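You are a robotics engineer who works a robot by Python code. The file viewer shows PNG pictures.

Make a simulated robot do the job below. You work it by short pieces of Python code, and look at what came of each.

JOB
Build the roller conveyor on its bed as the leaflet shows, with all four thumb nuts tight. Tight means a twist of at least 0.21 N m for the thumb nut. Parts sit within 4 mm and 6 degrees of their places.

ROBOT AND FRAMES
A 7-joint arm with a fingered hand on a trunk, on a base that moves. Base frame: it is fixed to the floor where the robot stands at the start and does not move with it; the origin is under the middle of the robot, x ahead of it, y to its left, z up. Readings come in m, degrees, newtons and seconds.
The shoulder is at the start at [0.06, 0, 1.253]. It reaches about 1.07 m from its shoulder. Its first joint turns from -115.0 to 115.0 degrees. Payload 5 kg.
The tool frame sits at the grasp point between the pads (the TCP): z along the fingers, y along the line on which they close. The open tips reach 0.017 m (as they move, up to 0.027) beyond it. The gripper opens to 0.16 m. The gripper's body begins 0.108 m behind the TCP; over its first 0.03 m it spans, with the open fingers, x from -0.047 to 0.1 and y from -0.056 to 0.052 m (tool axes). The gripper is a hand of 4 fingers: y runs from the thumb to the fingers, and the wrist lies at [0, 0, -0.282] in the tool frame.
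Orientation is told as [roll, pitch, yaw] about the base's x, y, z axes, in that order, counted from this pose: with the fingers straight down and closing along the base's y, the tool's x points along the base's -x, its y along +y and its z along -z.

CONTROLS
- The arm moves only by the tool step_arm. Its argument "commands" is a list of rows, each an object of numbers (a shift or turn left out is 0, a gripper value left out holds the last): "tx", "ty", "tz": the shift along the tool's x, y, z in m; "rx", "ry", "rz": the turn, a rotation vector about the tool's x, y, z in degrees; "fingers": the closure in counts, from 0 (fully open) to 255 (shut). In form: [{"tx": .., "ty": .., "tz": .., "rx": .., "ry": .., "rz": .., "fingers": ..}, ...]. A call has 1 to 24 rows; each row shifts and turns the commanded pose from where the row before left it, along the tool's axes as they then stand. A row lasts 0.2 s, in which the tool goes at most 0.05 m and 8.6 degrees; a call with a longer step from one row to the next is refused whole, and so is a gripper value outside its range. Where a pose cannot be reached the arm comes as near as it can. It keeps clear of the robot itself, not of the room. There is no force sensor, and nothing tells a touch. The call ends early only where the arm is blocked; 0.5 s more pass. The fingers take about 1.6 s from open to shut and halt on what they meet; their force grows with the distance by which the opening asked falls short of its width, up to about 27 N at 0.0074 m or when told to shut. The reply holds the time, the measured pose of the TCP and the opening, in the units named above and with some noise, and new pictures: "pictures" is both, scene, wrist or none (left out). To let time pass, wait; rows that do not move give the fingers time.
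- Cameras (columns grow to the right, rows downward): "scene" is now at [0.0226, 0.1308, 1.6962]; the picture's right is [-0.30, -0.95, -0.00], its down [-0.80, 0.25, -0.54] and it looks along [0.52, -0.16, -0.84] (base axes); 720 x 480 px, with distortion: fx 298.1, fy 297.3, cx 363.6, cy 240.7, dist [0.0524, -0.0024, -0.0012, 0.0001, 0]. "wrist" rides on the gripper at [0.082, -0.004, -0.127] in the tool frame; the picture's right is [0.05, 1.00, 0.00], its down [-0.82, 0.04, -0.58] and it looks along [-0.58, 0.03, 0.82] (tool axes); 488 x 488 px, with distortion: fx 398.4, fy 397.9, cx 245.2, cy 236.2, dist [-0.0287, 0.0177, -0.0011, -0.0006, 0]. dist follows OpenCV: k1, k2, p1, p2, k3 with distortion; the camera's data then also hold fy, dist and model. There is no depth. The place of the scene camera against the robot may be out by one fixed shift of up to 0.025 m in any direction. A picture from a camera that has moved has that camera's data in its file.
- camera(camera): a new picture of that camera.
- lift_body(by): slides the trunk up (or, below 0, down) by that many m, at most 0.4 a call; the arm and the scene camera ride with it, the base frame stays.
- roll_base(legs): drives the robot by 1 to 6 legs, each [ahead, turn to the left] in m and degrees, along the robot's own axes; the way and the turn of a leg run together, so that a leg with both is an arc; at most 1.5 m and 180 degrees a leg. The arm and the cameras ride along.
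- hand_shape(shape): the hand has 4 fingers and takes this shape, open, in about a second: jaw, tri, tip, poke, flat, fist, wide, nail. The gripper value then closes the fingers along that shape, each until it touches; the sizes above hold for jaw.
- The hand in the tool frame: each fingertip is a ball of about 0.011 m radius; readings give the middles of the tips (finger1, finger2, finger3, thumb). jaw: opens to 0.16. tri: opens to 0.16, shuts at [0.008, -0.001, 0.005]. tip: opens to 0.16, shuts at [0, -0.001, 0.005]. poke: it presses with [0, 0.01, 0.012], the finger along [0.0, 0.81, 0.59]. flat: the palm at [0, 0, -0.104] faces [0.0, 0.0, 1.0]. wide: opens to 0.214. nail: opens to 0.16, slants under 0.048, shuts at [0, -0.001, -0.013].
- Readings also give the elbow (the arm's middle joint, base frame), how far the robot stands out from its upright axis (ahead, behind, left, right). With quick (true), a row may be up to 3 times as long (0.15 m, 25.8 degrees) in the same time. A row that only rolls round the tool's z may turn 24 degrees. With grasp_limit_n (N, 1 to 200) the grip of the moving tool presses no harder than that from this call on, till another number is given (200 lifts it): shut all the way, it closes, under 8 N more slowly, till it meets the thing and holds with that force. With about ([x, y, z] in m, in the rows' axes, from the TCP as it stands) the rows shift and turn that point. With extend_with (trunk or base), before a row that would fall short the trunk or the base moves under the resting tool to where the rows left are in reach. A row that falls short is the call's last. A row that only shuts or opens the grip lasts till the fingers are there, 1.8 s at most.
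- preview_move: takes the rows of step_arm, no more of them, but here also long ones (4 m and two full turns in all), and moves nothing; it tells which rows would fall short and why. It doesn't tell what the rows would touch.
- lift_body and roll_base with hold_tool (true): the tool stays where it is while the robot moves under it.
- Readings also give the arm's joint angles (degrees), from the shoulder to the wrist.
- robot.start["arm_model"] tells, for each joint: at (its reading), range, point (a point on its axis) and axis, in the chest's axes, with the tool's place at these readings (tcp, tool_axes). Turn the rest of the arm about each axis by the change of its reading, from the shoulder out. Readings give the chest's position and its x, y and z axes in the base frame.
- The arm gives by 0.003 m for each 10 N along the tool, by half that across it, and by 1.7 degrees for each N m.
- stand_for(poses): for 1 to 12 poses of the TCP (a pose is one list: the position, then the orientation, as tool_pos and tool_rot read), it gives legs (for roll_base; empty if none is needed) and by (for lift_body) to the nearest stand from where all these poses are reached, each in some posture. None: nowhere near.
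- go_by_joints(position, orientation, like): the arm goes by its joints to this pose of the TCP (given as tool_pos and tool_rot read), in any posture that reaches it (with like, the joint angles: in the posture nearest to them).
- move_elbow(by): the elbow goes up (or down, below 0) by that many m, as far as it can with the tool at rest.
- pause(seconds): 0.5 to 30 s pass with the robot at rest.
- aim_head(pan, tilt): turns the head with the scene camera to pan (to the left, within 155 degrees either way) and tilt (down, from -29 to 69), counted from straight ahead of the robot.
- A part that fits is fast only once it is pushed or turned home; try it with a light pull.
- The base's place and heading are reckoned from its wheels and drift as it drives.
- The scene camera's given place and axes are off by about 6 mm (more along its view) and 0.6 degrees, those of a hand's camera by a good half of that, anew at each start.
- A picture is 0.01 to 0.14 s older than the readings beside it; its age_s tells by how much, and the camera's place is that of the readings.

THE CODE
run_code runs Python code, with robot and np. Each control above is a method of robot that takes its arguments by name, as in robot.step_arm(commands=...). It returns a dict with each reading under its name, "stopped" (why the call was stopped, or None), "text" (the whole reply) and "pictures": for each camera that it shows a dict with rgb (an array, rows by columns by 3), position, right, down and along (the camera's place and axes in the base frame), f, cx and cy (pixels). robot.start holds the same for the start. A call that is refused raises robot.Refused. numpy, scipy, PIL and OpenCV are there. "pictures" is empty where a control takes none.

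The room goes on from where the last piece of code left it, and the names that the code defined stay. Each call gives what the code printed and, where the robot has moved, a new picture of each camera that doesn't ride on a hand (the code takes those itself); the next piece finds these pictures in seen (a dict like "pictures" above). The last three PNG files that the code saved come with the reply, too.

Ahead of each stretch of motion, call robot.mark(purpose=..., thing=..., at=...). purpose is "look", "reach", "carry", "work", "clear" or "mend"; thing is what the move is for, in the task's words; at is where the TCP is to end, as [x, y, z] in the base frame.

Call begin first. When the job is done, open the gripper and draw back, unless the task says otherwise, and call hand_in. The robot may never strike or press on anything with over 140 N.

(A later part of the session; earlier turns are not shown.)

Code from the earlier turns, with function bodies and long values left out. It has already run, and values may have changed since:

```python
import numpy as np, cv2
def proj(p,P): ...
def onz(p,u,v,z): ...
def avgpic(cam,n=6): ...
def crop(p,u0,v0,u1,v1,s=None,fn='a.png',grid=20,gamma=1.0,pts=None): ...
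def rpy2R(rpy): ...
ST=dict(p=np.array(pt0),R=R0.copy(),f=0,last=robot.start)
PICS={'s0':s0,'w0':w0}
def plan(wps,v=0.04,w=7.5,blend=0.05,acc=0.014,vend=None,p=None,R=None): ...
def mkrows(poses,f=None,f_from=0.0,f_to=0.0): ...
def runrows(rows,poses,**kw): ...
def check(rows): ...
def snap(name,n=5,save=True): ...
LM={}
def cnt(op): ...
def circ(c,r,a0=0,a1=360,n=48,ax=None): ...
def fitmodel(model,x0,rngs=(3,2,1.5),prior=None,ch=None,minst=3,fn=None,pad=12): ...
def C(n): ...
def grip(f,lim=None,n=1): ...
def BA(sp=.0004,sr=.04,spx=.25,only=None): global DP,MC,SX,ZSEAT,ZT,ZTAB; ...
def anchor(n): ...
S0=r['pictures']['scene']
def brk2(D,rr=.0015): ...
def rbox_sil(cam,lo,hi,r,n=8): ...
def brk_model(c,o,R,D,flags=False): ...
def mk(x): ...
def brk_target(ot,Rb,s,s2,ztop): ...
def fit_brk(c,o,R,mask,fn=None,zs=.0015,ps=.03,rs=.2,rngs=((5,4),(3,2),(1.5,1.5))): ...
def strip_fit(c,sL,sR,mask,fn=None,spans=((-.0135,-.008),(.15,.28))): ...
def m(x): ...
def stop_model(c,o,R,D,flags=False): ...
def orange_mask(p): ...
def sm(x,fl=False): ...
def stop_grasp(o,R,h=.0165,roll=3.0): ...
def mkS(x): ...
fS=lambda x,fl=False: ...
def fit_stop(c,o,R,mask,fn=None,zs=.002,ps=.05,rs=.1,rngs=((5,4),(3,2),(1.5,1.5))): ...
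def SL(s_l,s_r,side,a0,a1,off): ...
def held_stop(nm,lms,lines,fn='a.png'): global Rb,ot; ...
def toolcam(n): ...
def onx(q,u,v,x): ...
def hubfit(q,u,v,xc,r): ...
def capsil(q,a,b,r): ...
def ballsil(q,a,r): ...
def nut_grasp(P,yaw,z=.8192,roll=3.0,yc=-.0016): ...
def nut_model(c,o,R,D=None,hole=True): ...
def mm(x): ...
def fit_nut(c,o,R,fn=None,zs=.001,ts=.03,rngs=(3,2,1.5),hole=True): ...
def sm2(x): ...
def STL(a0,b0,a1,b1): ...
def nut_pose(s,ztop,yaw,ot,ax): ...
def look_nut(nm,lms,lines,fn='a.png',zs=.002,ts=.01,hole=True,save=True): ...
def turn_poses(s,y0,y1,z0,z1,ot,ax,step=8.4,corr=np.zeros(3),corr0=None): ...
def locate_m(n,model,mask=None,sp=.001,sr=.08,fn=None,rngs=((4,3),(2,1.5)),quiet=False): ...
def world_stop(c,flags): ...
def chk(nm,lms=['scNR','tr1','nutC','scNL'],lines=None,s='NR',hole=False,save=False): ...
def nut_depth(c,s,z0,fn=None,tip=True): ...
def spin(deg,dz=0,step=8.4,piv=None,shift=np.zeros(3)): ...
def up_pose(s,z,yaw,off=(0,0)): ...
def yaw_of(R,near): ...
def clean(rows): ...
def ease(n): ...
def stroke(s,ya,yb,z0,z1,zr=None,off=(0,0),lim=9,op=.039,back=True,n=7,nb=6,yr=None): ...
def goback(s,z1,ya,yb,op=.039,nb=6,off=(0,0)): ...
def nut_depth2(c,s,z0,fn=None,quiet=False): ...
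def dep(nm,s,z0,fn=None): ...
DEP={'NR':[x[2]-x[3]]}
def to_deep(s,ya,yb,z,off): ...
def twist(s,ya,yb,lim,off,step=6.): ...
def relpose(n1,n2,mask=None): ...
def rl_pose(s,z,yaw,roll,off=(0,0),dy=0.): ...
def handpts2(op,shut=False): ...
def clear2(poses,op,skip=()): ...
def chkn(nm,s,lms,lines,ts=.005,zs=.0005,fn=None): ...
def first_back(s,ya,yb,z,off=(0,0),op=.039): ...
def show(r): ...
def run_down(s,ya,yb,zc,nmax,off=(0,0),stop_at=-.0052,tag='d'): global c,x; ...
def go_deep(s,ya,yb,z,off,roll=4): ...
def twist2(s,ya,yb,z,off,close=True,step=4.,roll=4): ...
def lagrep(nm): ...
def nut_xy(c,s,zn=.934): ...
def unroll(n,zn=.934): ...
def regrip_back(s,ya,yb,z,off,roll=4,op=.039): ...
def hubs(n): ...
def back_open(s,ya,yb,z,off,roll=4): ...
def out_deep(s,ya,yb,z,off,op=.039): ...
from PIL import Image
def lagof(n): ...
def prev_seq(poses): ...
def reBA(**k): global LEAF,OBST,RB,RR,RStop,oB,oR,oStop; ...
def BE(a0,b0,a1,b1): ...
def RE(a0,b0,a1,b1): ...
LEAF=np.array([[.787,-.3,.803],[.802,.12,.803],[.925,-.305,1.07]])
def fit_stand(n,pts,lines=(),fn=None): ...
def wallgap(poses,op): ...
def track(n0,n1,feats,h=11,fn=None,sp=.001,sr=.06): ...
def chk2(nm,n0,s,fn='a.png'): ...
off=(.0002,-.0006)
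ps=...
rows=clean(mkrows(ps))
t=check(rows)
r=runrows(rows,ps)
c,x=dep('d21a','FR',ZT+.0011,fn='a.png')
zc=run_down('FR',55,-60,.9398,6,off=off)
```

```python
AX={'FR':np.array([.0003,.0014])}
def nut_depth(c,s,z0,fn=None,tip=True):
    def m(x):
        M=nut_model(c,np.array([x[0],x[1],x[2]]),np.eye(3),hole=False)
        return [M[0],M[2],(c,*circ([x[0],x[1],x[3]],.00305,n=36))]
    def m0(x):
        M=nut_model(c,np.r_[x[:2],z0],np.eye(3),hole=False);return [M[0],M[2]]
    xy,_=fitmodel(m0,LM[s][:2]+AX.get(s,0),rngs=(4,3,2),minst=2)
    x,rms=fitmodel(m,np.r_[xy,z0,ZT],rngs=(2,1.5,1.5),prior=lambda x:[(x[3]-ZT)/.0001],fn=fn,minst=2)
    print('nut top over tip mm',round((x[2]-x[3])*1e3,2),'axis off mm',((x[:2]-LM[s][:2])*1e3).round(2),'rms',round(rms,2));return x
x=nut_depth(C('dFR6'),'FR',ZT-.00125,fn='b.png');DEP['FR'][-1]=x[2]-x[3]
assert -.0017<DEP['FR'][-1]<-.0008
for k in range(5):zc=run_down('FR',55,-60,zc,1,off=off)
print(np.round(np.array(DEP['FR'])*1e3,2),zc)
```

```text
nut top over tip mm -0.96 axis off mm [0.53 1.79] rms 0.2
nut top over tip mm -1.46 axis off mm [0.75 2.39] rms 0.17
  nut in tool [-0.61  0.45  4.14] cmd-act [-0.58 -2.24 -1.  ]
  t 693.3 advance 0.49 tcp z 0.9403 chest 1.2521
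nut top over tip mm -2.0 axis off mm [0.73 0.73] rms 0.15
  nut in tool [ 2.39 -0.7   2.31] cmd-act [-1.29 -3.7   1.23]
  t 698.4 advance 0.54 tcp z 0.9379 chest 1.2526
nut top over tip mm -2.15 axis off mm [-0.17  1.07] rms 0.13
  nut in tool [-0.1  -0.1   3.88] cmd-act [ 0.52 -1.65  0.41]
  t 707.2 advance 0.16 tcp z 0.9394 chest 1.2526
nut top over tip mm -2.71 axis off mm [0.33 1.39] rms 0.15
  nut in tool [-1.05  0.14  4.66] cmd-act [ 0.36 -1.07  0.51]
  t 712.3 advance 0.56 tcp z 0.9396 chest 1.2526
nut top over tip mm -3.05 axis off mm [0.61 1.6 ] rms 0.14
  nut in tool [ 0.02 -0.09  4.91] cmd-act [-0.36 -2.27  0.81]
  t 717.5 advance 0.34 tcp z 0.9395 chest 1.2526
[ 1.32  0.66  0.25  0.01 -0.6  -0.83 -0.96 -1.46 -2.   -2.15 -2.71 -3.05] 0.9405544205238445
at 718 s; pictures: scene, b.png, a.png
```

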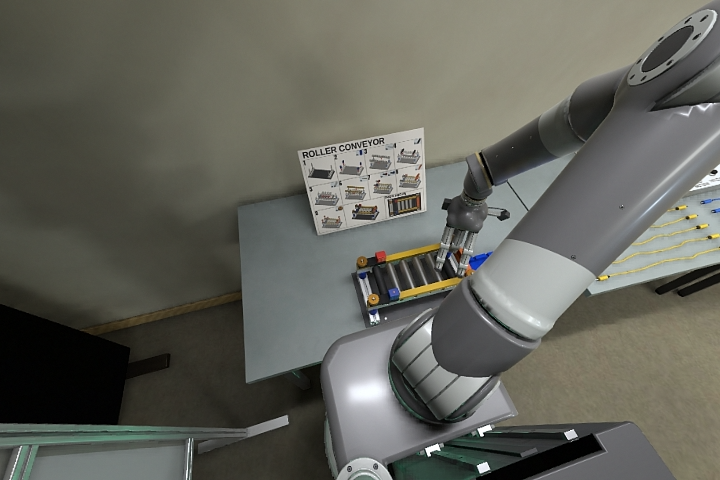

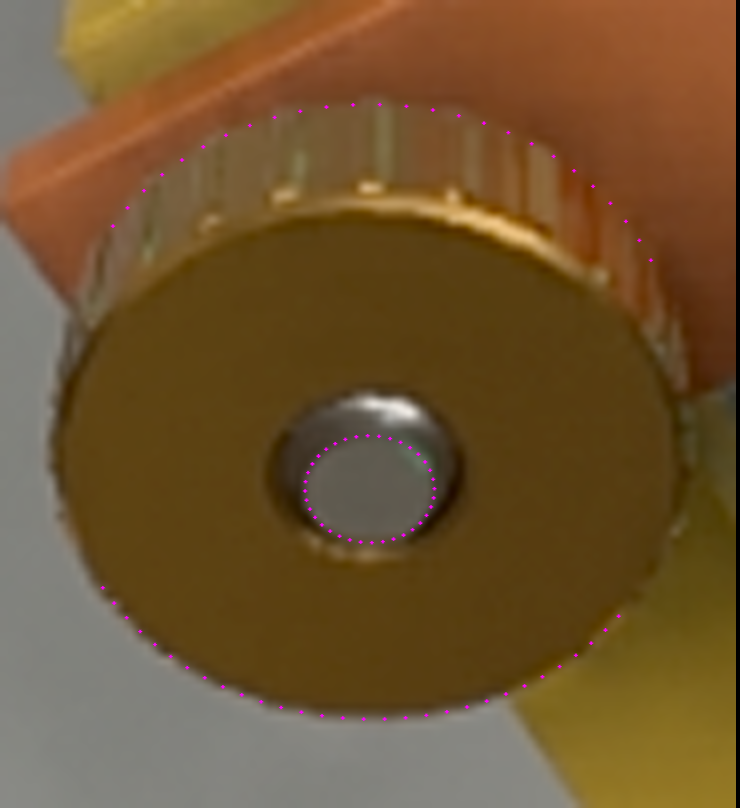

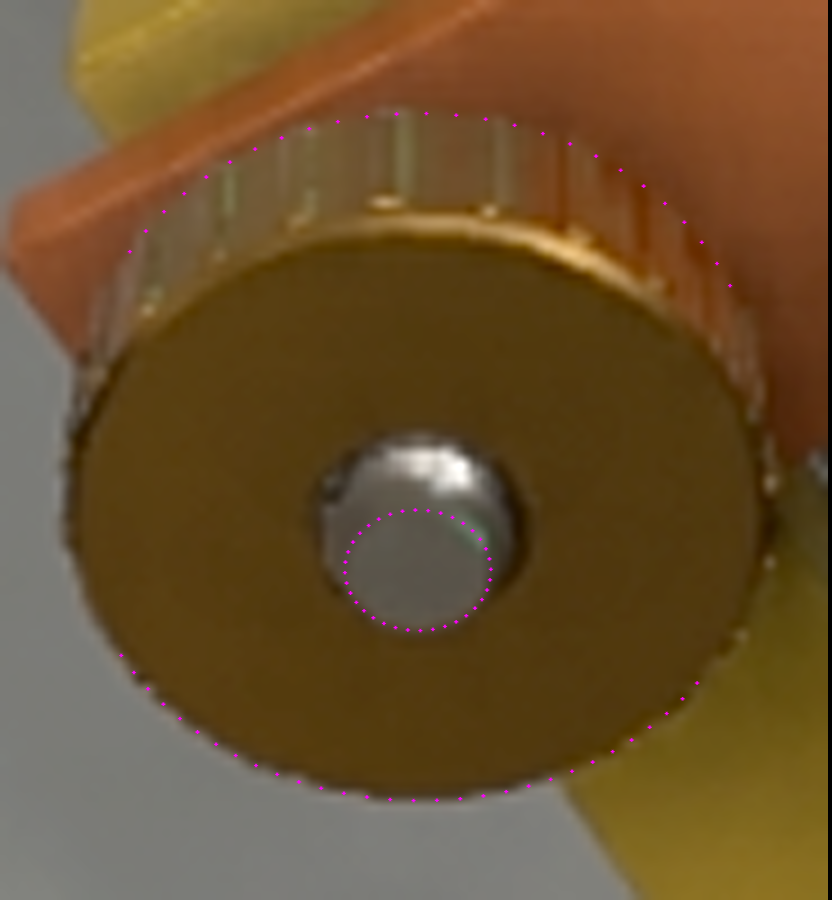

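```python
zc=run_down('FR',55,-60,zc,1,off=off)
dz=np.mean([(PICS[n]['cmd'][0]-C(n)['tcp'])[2] for n in('dFR10','dFR11','dFR12')]);print('cmd-act z',dz)
for y_ in(30,23,15,-2,-19,-27,-35):print(y_,{k:v for k,v in clear2([rl_pose('FR',.9340,y_,4)],.026,skip=('FR',)).items() if k in('stop','fin','conv','NR')})
r=stroke('FR',55,-60,ST['p'][2],ST['p'][2]-.0004,zr=ST['p'][2]-.0004,off=off,n=6,nb=3,yr=0)
ZD=.9350+dz
r=go_deep('FR',0,23,ZD,off)
NUT='FR';c=lagrep('y0');x=nut_depth(c,'FR',ZT-.0036,fn='b.png');print('nut in tool',((x[:3]-c['tcp'])@c['Rt']*1e3).round(2))
Image.fromarray(c['rgb']).resize((976,976),Image.BICUBIC).save('a.png')
```

```text
nut top over tip mm -3.49 axis off mm [0.8  0.75] rms 0.18
  nut in tool [-0.75  0.08  4.55] cmd-act [-0.21 -0.71  1.87]
  t 722.8 advance 0.43 tcp z 0.9387 chest 1.2526
cmd-act z 0.0010637013966012427
30 {'NR': 0.074, 'stop': -0.0022, 'fin': 0.0197, 'conv': -0.0005}
23 {'NR': 0.086, 'stop': -0.001, 'fin': 0.0227, 'conv': -0.0005}
15 {'NR': 0.097, 'stop': 0.0, 'fin': 0.026, 'conv': -0.0001}
-2 {'NR': 0.104, 'stop': 0.001, 'fin': 0.0323, 'conv': 0.0003}
-19 {'NR': 0.101, 'stop': 0.0001, 'fin': 0.0253, 'conv': -0.0001}
-27 {'NR': 0.097, 'stop': -0.001, 'fin': 0.0218, 'conv': -0.0004}
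-35 {'NR': 0.092, 'stop': -0.0024, 'fin': 0.0183, 'conv': -0.0007}
y0 act-cmd rpy [-0.4  -0.08  0.51] pos mm [-1.14  1.48 -0.9 ] z 0.9352 open 0.0389
nut top over tip mm -3.61 axis off mm [0.45 1.62] rms 0.17
nut in tool [-1.57  0.4   1.17]
at 729 s; pictures: scene, b.png, a.png
```

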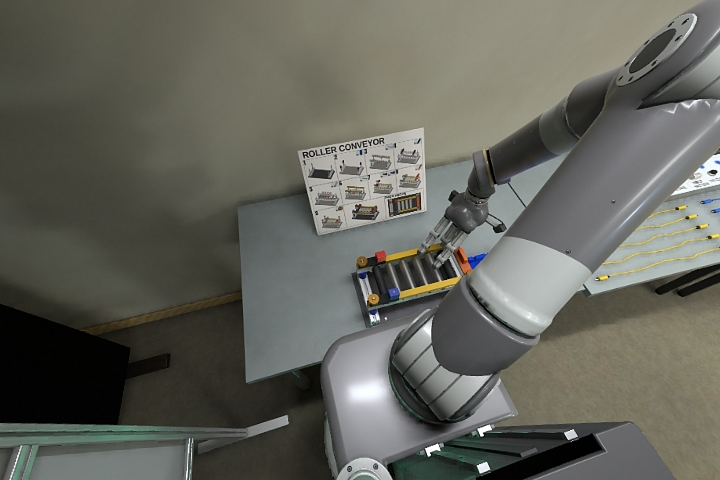

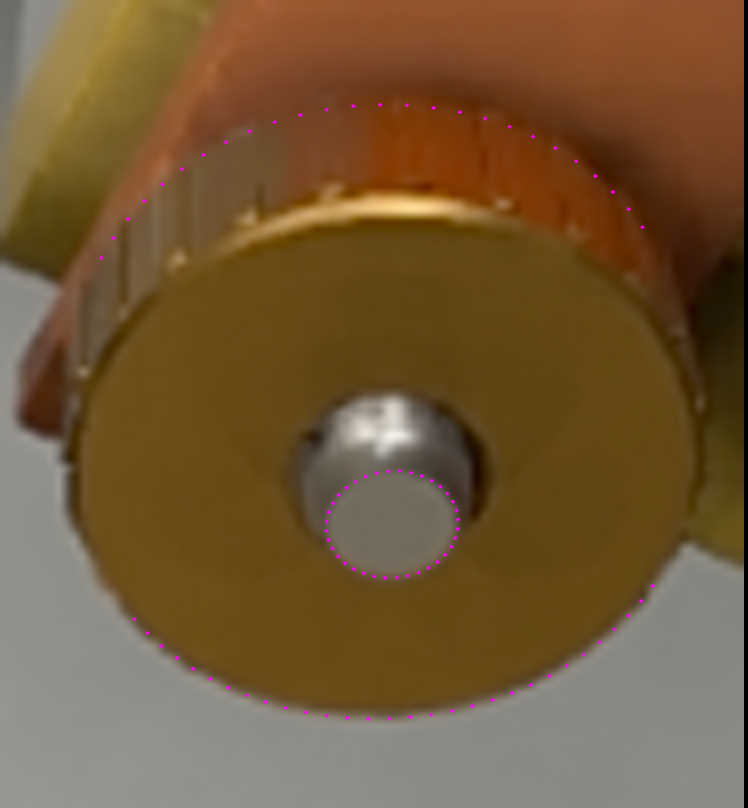

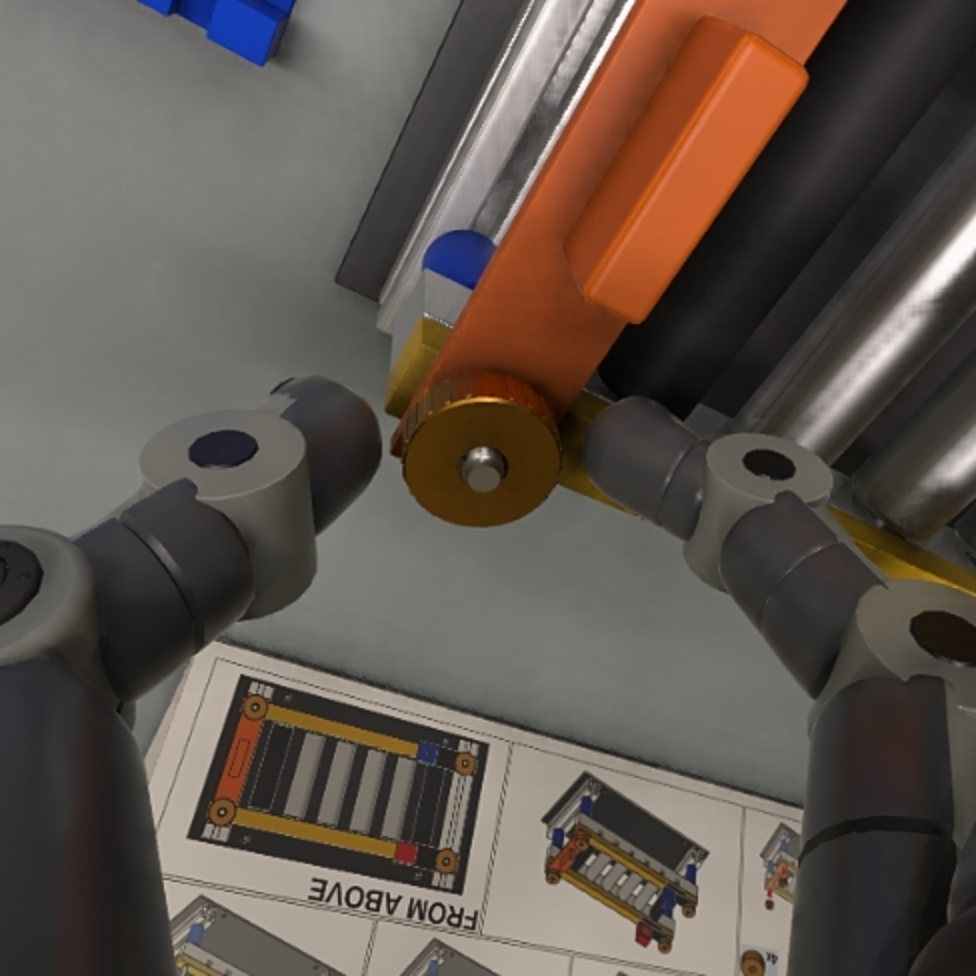

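```python
off=(off[0]+.0008,off[1]+.0005);ZD=ZD+.0003
ps=[rl_pose('FR',ZD,23,4,off)]*3+[rl_pose('FR',ZD,y_,4,off) for y_ in(19,15)]
rows=clean(mkrows(ps));rows[1]=dict(fingers=255.);rows[2]=dict(tx=0.);t=check(rows);assert t.startswith('every'),t
r=runrows(rows,ps,grasp_limit_n=200);lagrep('y1')
AZ0=7+180
r=twist2('FR',15,7,ZD,off,close=False,step=4);lagrep('y2')
r=twist2('FR',7,-1,ZD,off,close=False,step=4);lagrep('y3')
r=twist2('FR',-1,-9,ZD,off,close=False,step=4);lagrep('y4')
Image.fromarray(np.vstack([unroll(n) for n in ['y0','y1','y2','y3','y4']])).save('a.png')
Image.fromarray(C('y4')['rgb']).resize((976,976),Image.BICUBIC).save('b.png')
```

```text
y1 act-cmd rpy [-0.43 -0.07  0.54] pos mm [-0.37  1.75 -2.71] z 0.9337 open 0.0255
y2 act-cmd rpy [-0.46 -0.04  0.79] pos mm [ 0.08  1.55 -2.67] z 0.9337 open 0.0254
y3 act-cmd rpy [-0.12 -0.21  0.78] pos mm [-0.43  2.11 -2.52] z 0.9338 open 0.0254
y4 act-cmd rpy [-0.22 -0.26  1.07] pos mm [-0.09  1.26 -2.53] z 0.9338 open 0.0254
at 734 s; pictures: scene, a.png, b.png
```

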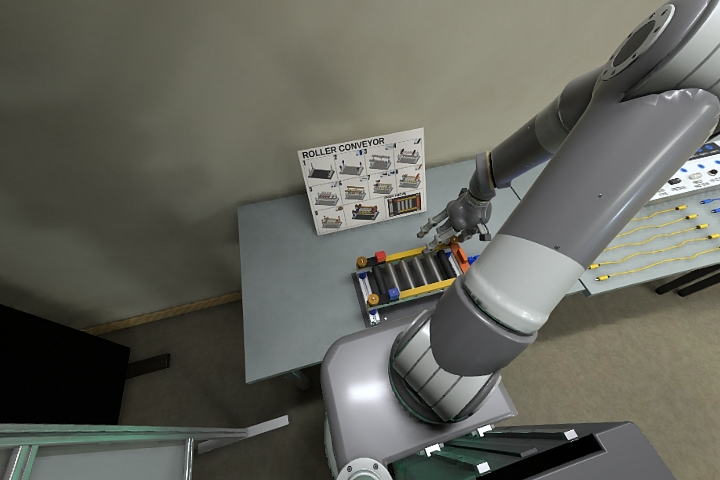

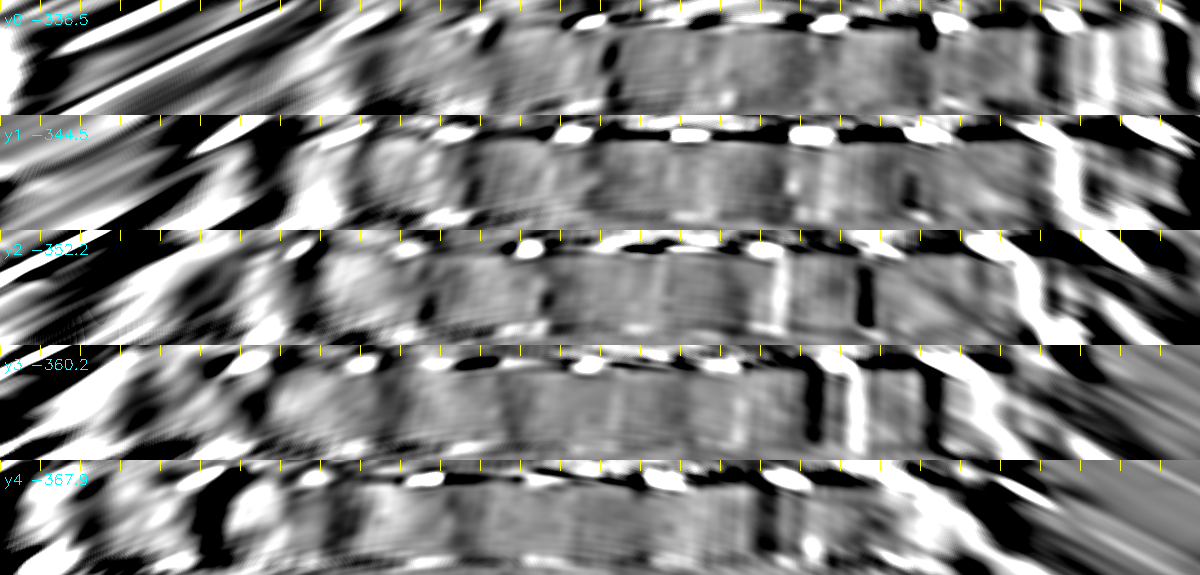

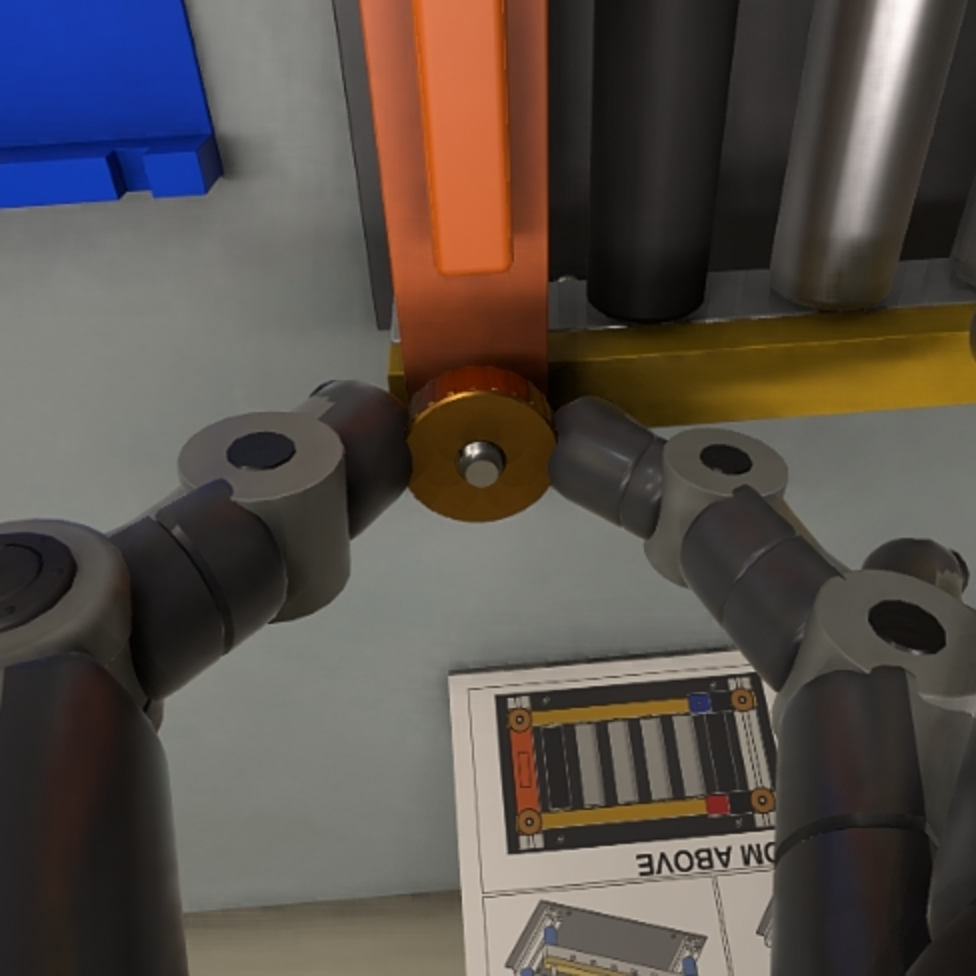

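```python
AZ0=-12+180
r=twist2('FR',-9,-16,ZD,off,close=False,step=4);lagrep('y5')
r=twist2('FR',-16,-23,ZD,off,close=False,step=4);lagrep('y6')
Image.fromarray(np.vstack([unroll(n) for n in ['y3','y4','y5','y6']])).save('a.png')
```

```text
y5 act-cmd rpy [-0.19 -0.44  0.66] pos mm [ 3.7   1.8  -1.65] z 0.9347 open 0.0251
y6 act-cmd rpy [-0.23 -0.55  0.97] pos mm [ 4.26  0.69 -1.5 ] z 0.9349 open 0.0247
at 735 s; pictures: scene, a.png
```

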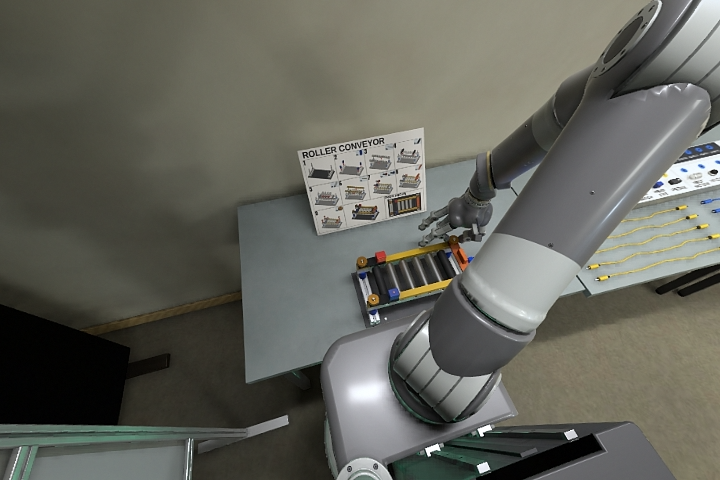

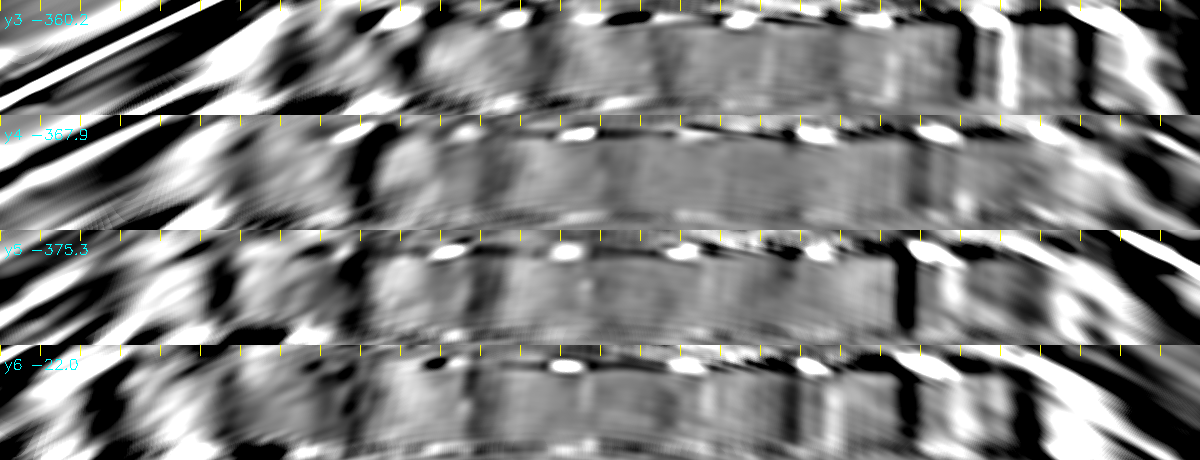

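```python
c0=C('y6');x0=nut_xy(c0,'FR');print('nut in tool',((x0-c0['tcp'])@c0['Rt']*1e3).round(2))
r=grip(cnt(.039));c=lagrep('y7');x1=nut_xy(c,'FR');print('nut in tool',((x1-c['tcp'])@c['Rt']*1e3).round(2),(x1-x0)*1e3)
Image.fromarray(np.hstack([c0['rgb'],c['rgb']])).resize((1464,732),Image.BICUBIC).save('a.png')
for n in ['g4','g5','g6','u6','u7','u8','v3','v4','v5_','v6_','v7_','y3','y4','y5','y6','y7']:
    try:print(n,np.round(np.array(hubs(n),dtype=float)*1e3,1).tolist())
    except Exception as e:print(n,e)
```

```text
nut in tool [ 4.4  -0.32  0.8 ]
[[0.0301, 0.1242, -0.014], [0.0004, 0.0297, 0.0081], [-0.0297, 0.1247, -0.0152], [0.0001, -0.0323, 0.004]]
y7 act-cmd rpy [-0.19 -0.33  0.25] pos mm [ 0.32  2.6  -0.18] z 0.9362 open 0.0382
nut in tool [-0.12 -0.77  2.13] [ 0.1094 -0.1357  0.    ]
g4 [[-35.1, -18.3, 5.3], [41.0, -11.1, 4.4]]
g5 [[-35.1, -18.3, 5.3], [41.1, -11.1, 4.4]]
g6 [[-35.0, -18.3, 5.3], [40.5, -11.1, 4.4]]
u6 [[-34.0, -18.1, 5.4], [41.5, -11.3, 4.5]]
u7 [[-34.0, -18.1, 5.4], [41.6, -11.3, 4.5]]
u8 [[-34.5, -17.8, 6.6], [40.7, -11.3, 3.2]]
v3 [[-34.7, -18.6, 5.3], [41.1, -11.2, 4.5]]
v4 [[-34.7, -18.6, 5.3], [41.3, -11.2, 4.5]]
v5_ [[-34.6, -18.7, 5.3], [40.9, -11.2, 4.5]]
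v6_ [[-34.7, -18.7, 5.3], [40.9, -11.2, 4.4]]
v7_ [[-39.6, -21.0, 2.8], [43.2, -10.3, 5.6]]
y3 [[-34.9, -18.3, 5.3], [40.9, -11.2, 4.4]]
y4 [[-34.8, -18.3, 5.3], [41.0, -11.2, 4.4]]
y5 [[-34.8, -18.4, 5.3], [40.6, -11.1, 4.4]]
y6 [[-34.8, -18.4, 5.3], [40.2, -11.1, 4.4]]
y7 [[-34.7, -17.7, 6.6], [42.2, -11.1, 4.9]]
at 737 s; pictures: scene, a.png
```

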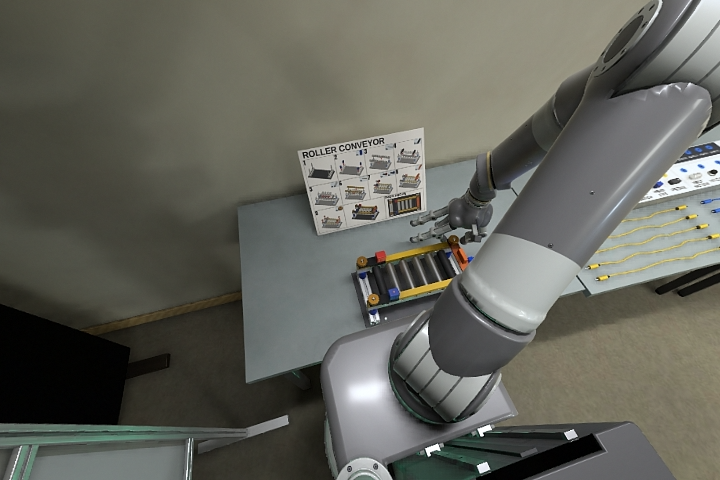

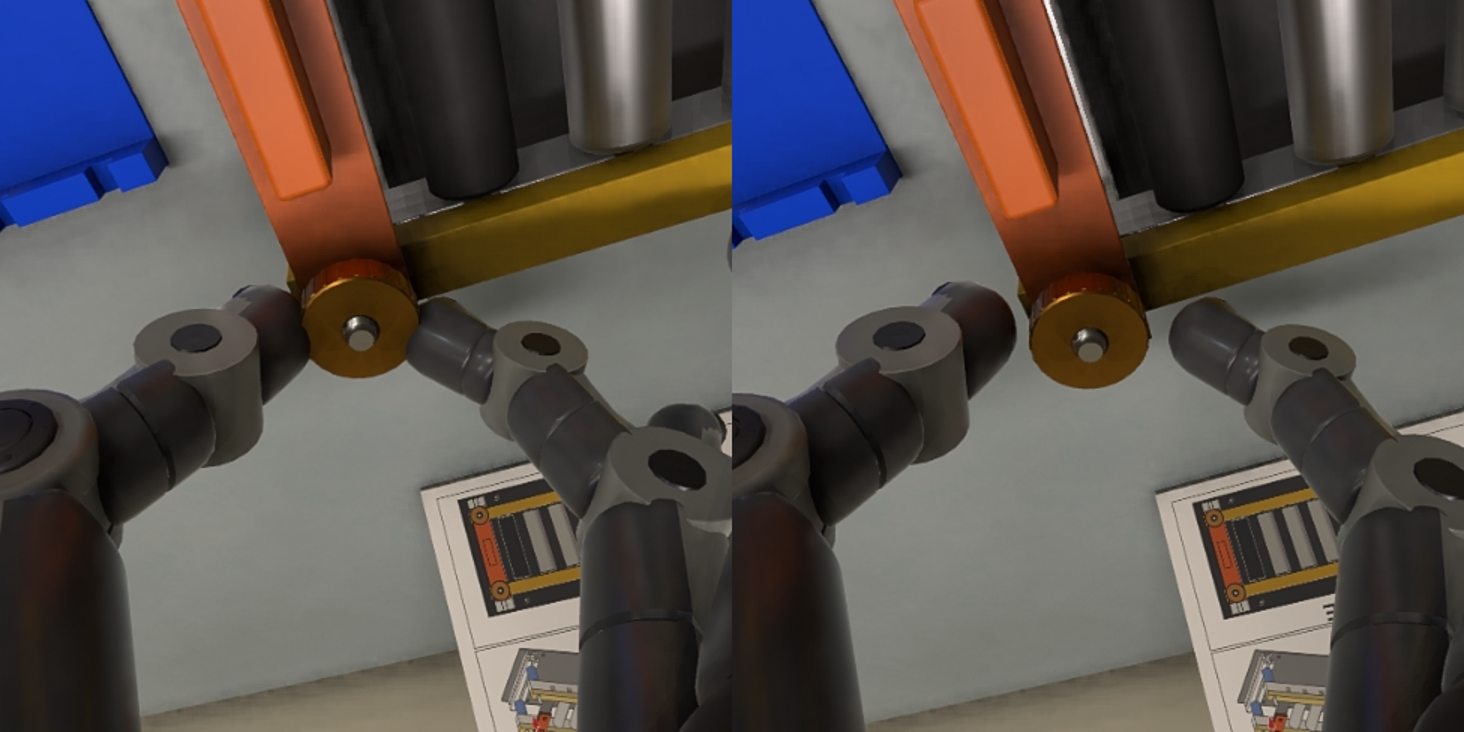

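```python
anchor('y7')
pE=np.array([.545,-.33,1.10])
robot.mark(purpose='clear',thing='roller conveyor',at=[float(a) for a in pE])
wps=[(ST['p']+[0,0,.05],rpy2R([2,0,-8])),(pE,rpy2R([0,0,45]))]
kw=dict(v=.035,w=7.5,acc=.012,blend=.03)
ps=plan(wps,**kw);print(len(ps),clear2(ps,.039,skip=('FR',)),[round(float(q[0][2]),3) for q in ps])
k0=next(i for i,q in enumerate(ps) if q[0][2]>.985)
rows=mkrows(ps)
for r_ in rows[k0:]:r_['fingers']=0.
t=check(rows);print(t);assert t.startswith('every')
r=runrows(rows,ps);ST['f']=0
snap('end1',n=8);print(r['text'])
sc=avgpic('scene',6);crop(sc,320,200,560,340,fn='a.png',grid=0,gamma=.8)
```

```text
12 {'NR': 0.1, 'NL': 0.188, 'FL': 0.147, 'leaf': 0.192, 'stop': 0.0066, 'fin': 0.0255, 'redP': 0.0884, 'redC': 0.08, 'bluP': 0.1414, 'bluC': 0.1311, 'conv': 0.0072, 'bed': 0.0853} [0.941, 0.954, 0.975, 0.995, 1.011, 1.027, 1.043, 1.059, 1.075, 1.089, 1.097, 1.1]
every row is in reach
fingertips at the last pose, as now bent (base frame): [[0.437, -0.265, 1.113], [0.524, -0.31, 1.092], [0.479, -0.221, 1.114], [0.568, -0.354, 1.094]]
clock: 739.5
tool_pos: [0.5456, -0.3309, 1.0989]
tool_rot: [0.3, -0.1, 45.1]
opening: 0.1585
shape: tip
fingertips: [[0.0301, 0.1242, -0.014], [0.0008, 0.0907, 0.006], [-0.0297, 0.1247, -0.0152], [-0.0005, -0.0934, 0.0032]]
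joint angles: [96.1, 26.8, 60.1, 116.4, -45.8, 62.6, -172.9]
elbow: [0.2394, -0.194, 1.586]
joints allow a turn about the tool's z of: [360.0, -10.0]
trunk travel left (down, up): [-0.861, 0.129]
robot x, y, heading: [0.1646, 0.0001, -0.4]
stands out: [0.467, 0.302, 0.345, 0.416]
chest position: [0.166, 0.0008, 1.2528]
chest axes: [[1.0, -0.0073, -0.0001], [0.0073, 1.0, 0.0001], [0.0001, -0.0001, 1.0]]
head pan, tilt: [-17.3, 57.2]
at 739 s; pictures: scene, end1.png, a.png
```

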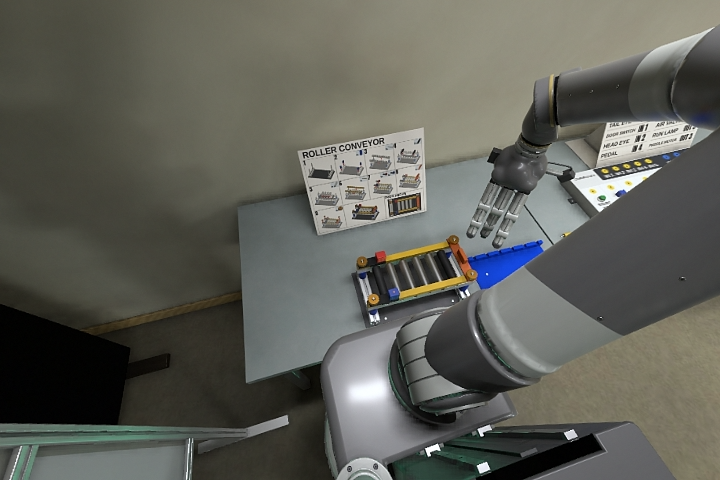

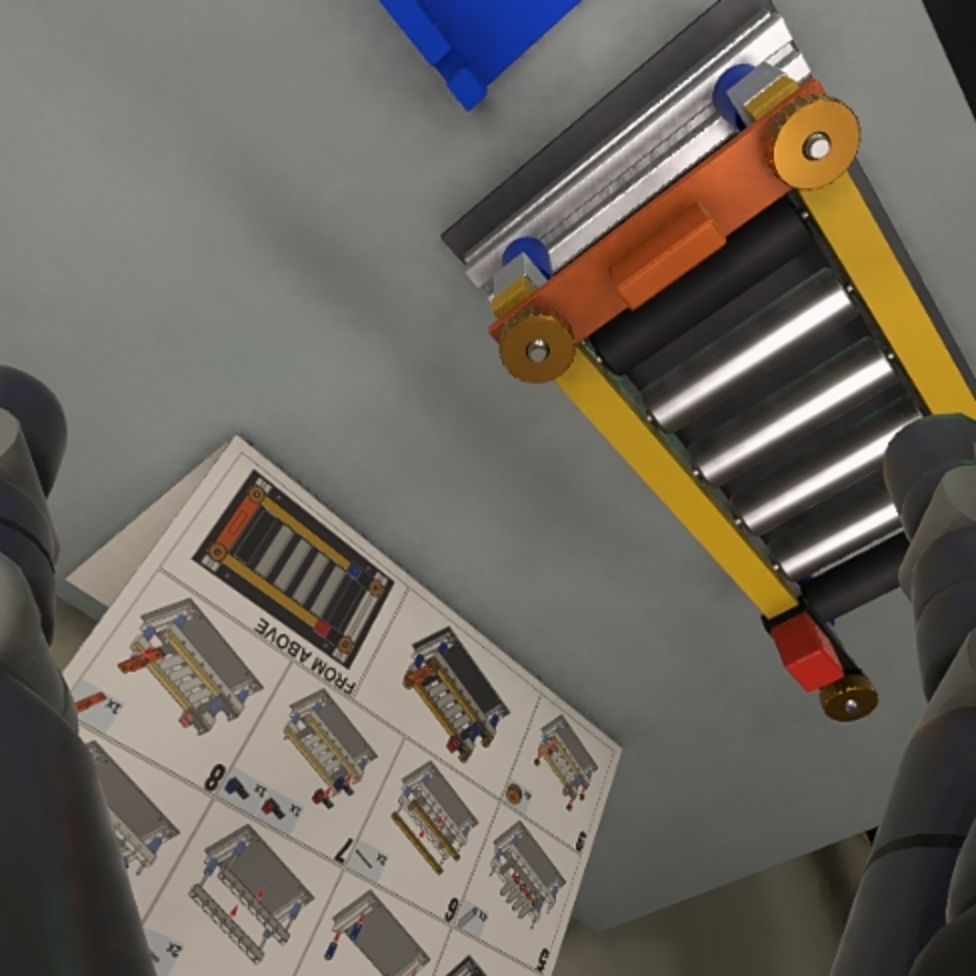

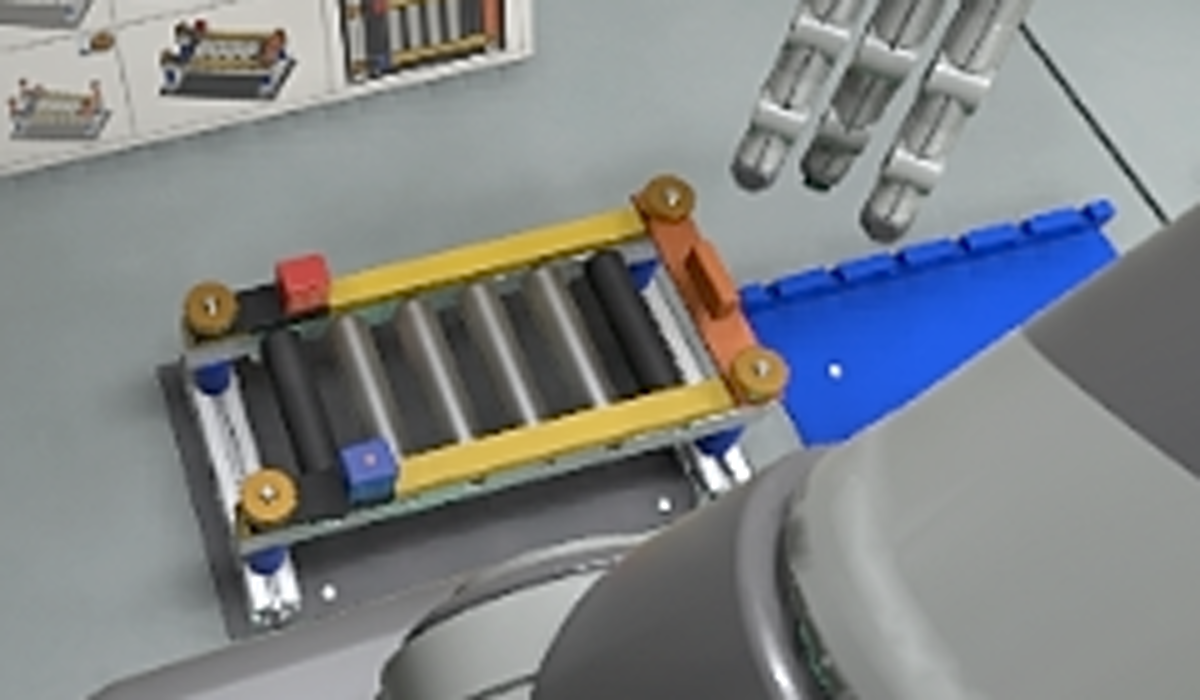

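```python
def topview(c,z,x0,x1,y0,y1,res=.0005):
    X,Y=np.meshgrid(np.arange(x1,x0,-res),np.arange(y1,y0,-res),indexing='ij');P=np.stack([X,Y,X*0+z],-1)
    uv=proj(c,P.reshape(-1,3)).reshape(*X.shape,2).astype(np.float32);return cv2.remap(c['rgb'],uv[...,0],uv[...,1],cv2.INTER_CUBIC)
A=topview(sc,.915,.39,.63,-.33,.07)
q=PICS['y4']['rgb'][325:440,225:400][::-1,::-1];B=cv2.resize(q,(A.shape[1],int(A.shape[1]*q.shape[0]/q.shape[1])),interpolation=cv2.INTER_CUBIC)
Image.fromarray((255*(np.vstack([A,B])/255.)**.75).astype(np.uint8)).save('a.png')
Image.fromarray(np.hstack([topview(S0,.8,.36,1.05,-.75,.42,.002),topview(sc,.8,.36,1.05,-.75,.42,.002)])).save('b.png')
c=C('end1');print('leaflet corners now',onz(c,118.5,217.5,.803).round(3),onz(c,311,374,.803).round(3),'before',LEAF[:2])
for s in('NR','FR'):nut_depth(c,s,ZT-.0037)
```

```text
leaflet corners now [ 0.783 -0.297  0.803] [0.797 0.125 0.803] before [[ 0.787 -0.3    0.803]
 [ 0.802  0.12   0.803]]
nut top over tip mm -3.73 axis off mm [0.08 1.23] rms 0.29
nut top over tip mm -2.69 axis off mm [-0.06  1.25] rms 0.22
at 739 s; pictures: a.png, b.png
```

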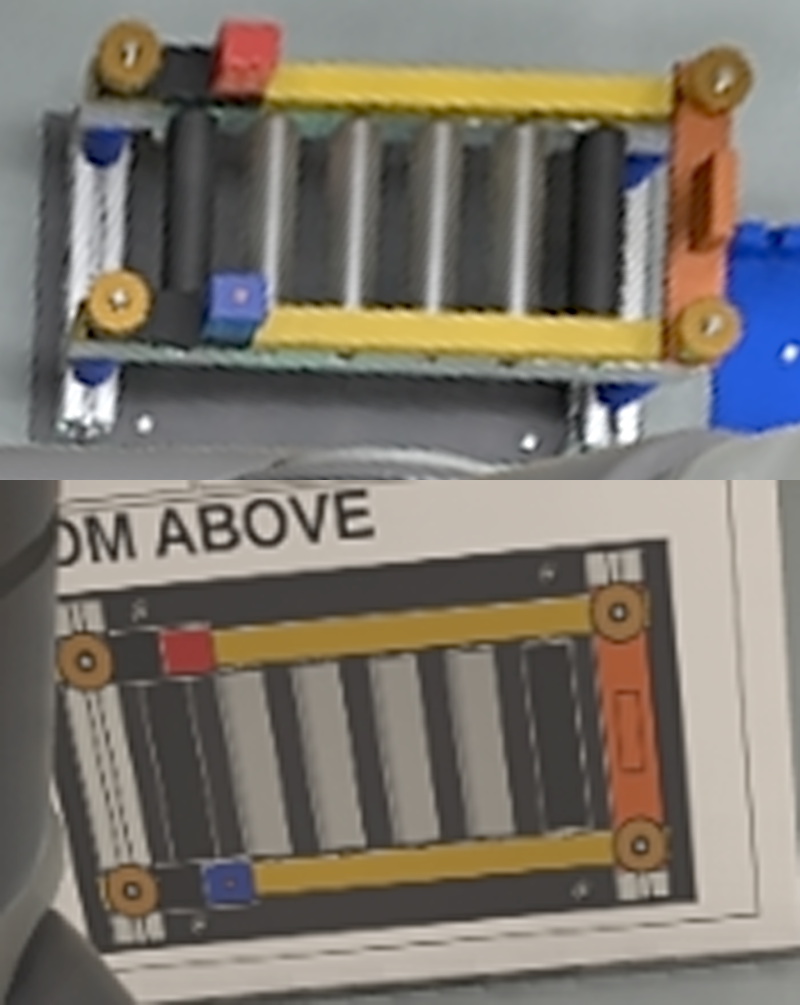

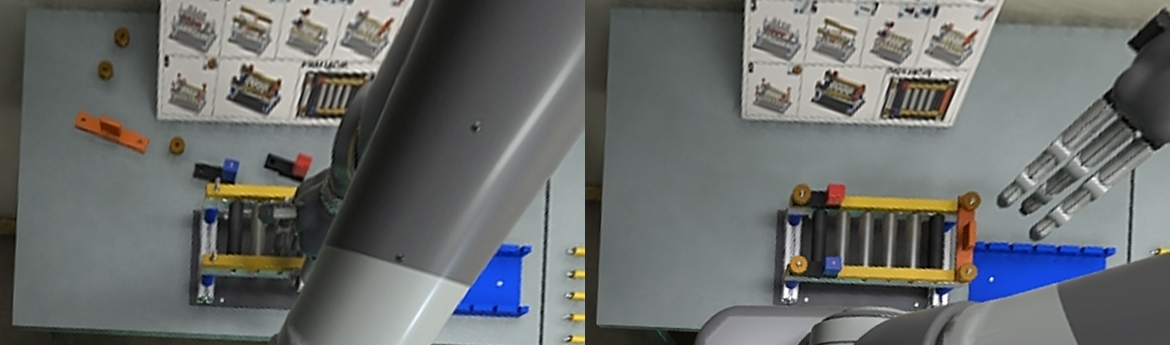

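```python
for n,s in(('y7','FR'),('v7_','FL'),('v20a','NL'),('g0','NL'),('end1','NR')):
    print(n,s,end=' ');nut_depth(C(n),s,ZT-.0037,fn='a.png' if n=='y7' else None)
```

```text
y7 FR nut top over tip mm -3.63 axis off mm [1.08 1.54] rms 0.21
v7_ FL nut top over tip mm -3.64 axis off mm [ 1.07 -0.05] rms 0.17
v20a NL nut top over tip mm -2.86 axis off mm [ 0.33 -0.13] rms 0.19
g0 NL nut top over tip mm -3.54 axis off mm [-0.84  0.46] rms 0.16
end1 NR nut top over tip mm -3.73 axis off mm [0.08 1.23] rms 0.29
at 739 s; pictures: a.png
```

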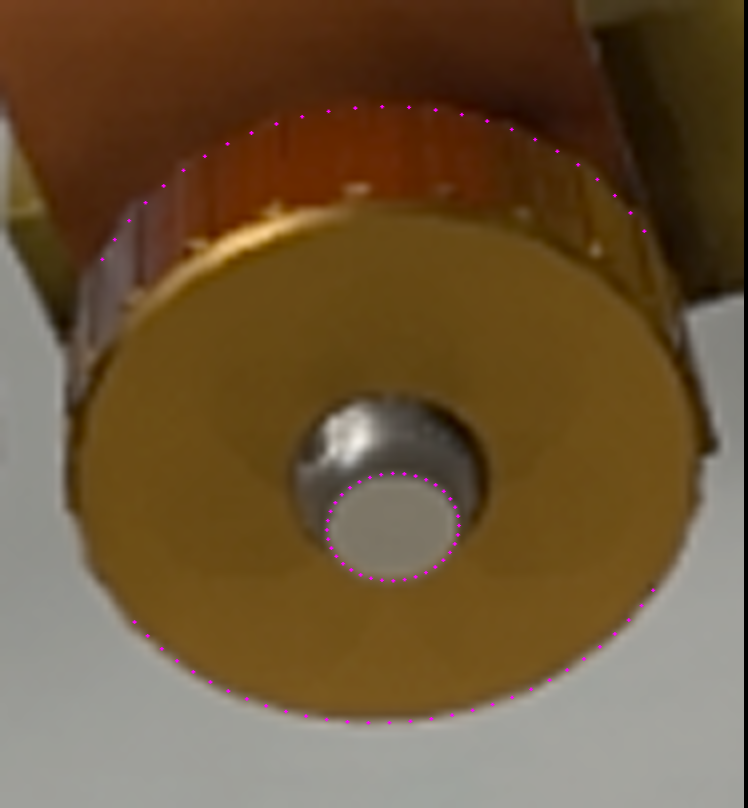

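Request:
hand_in()

```text
Handed in.
```

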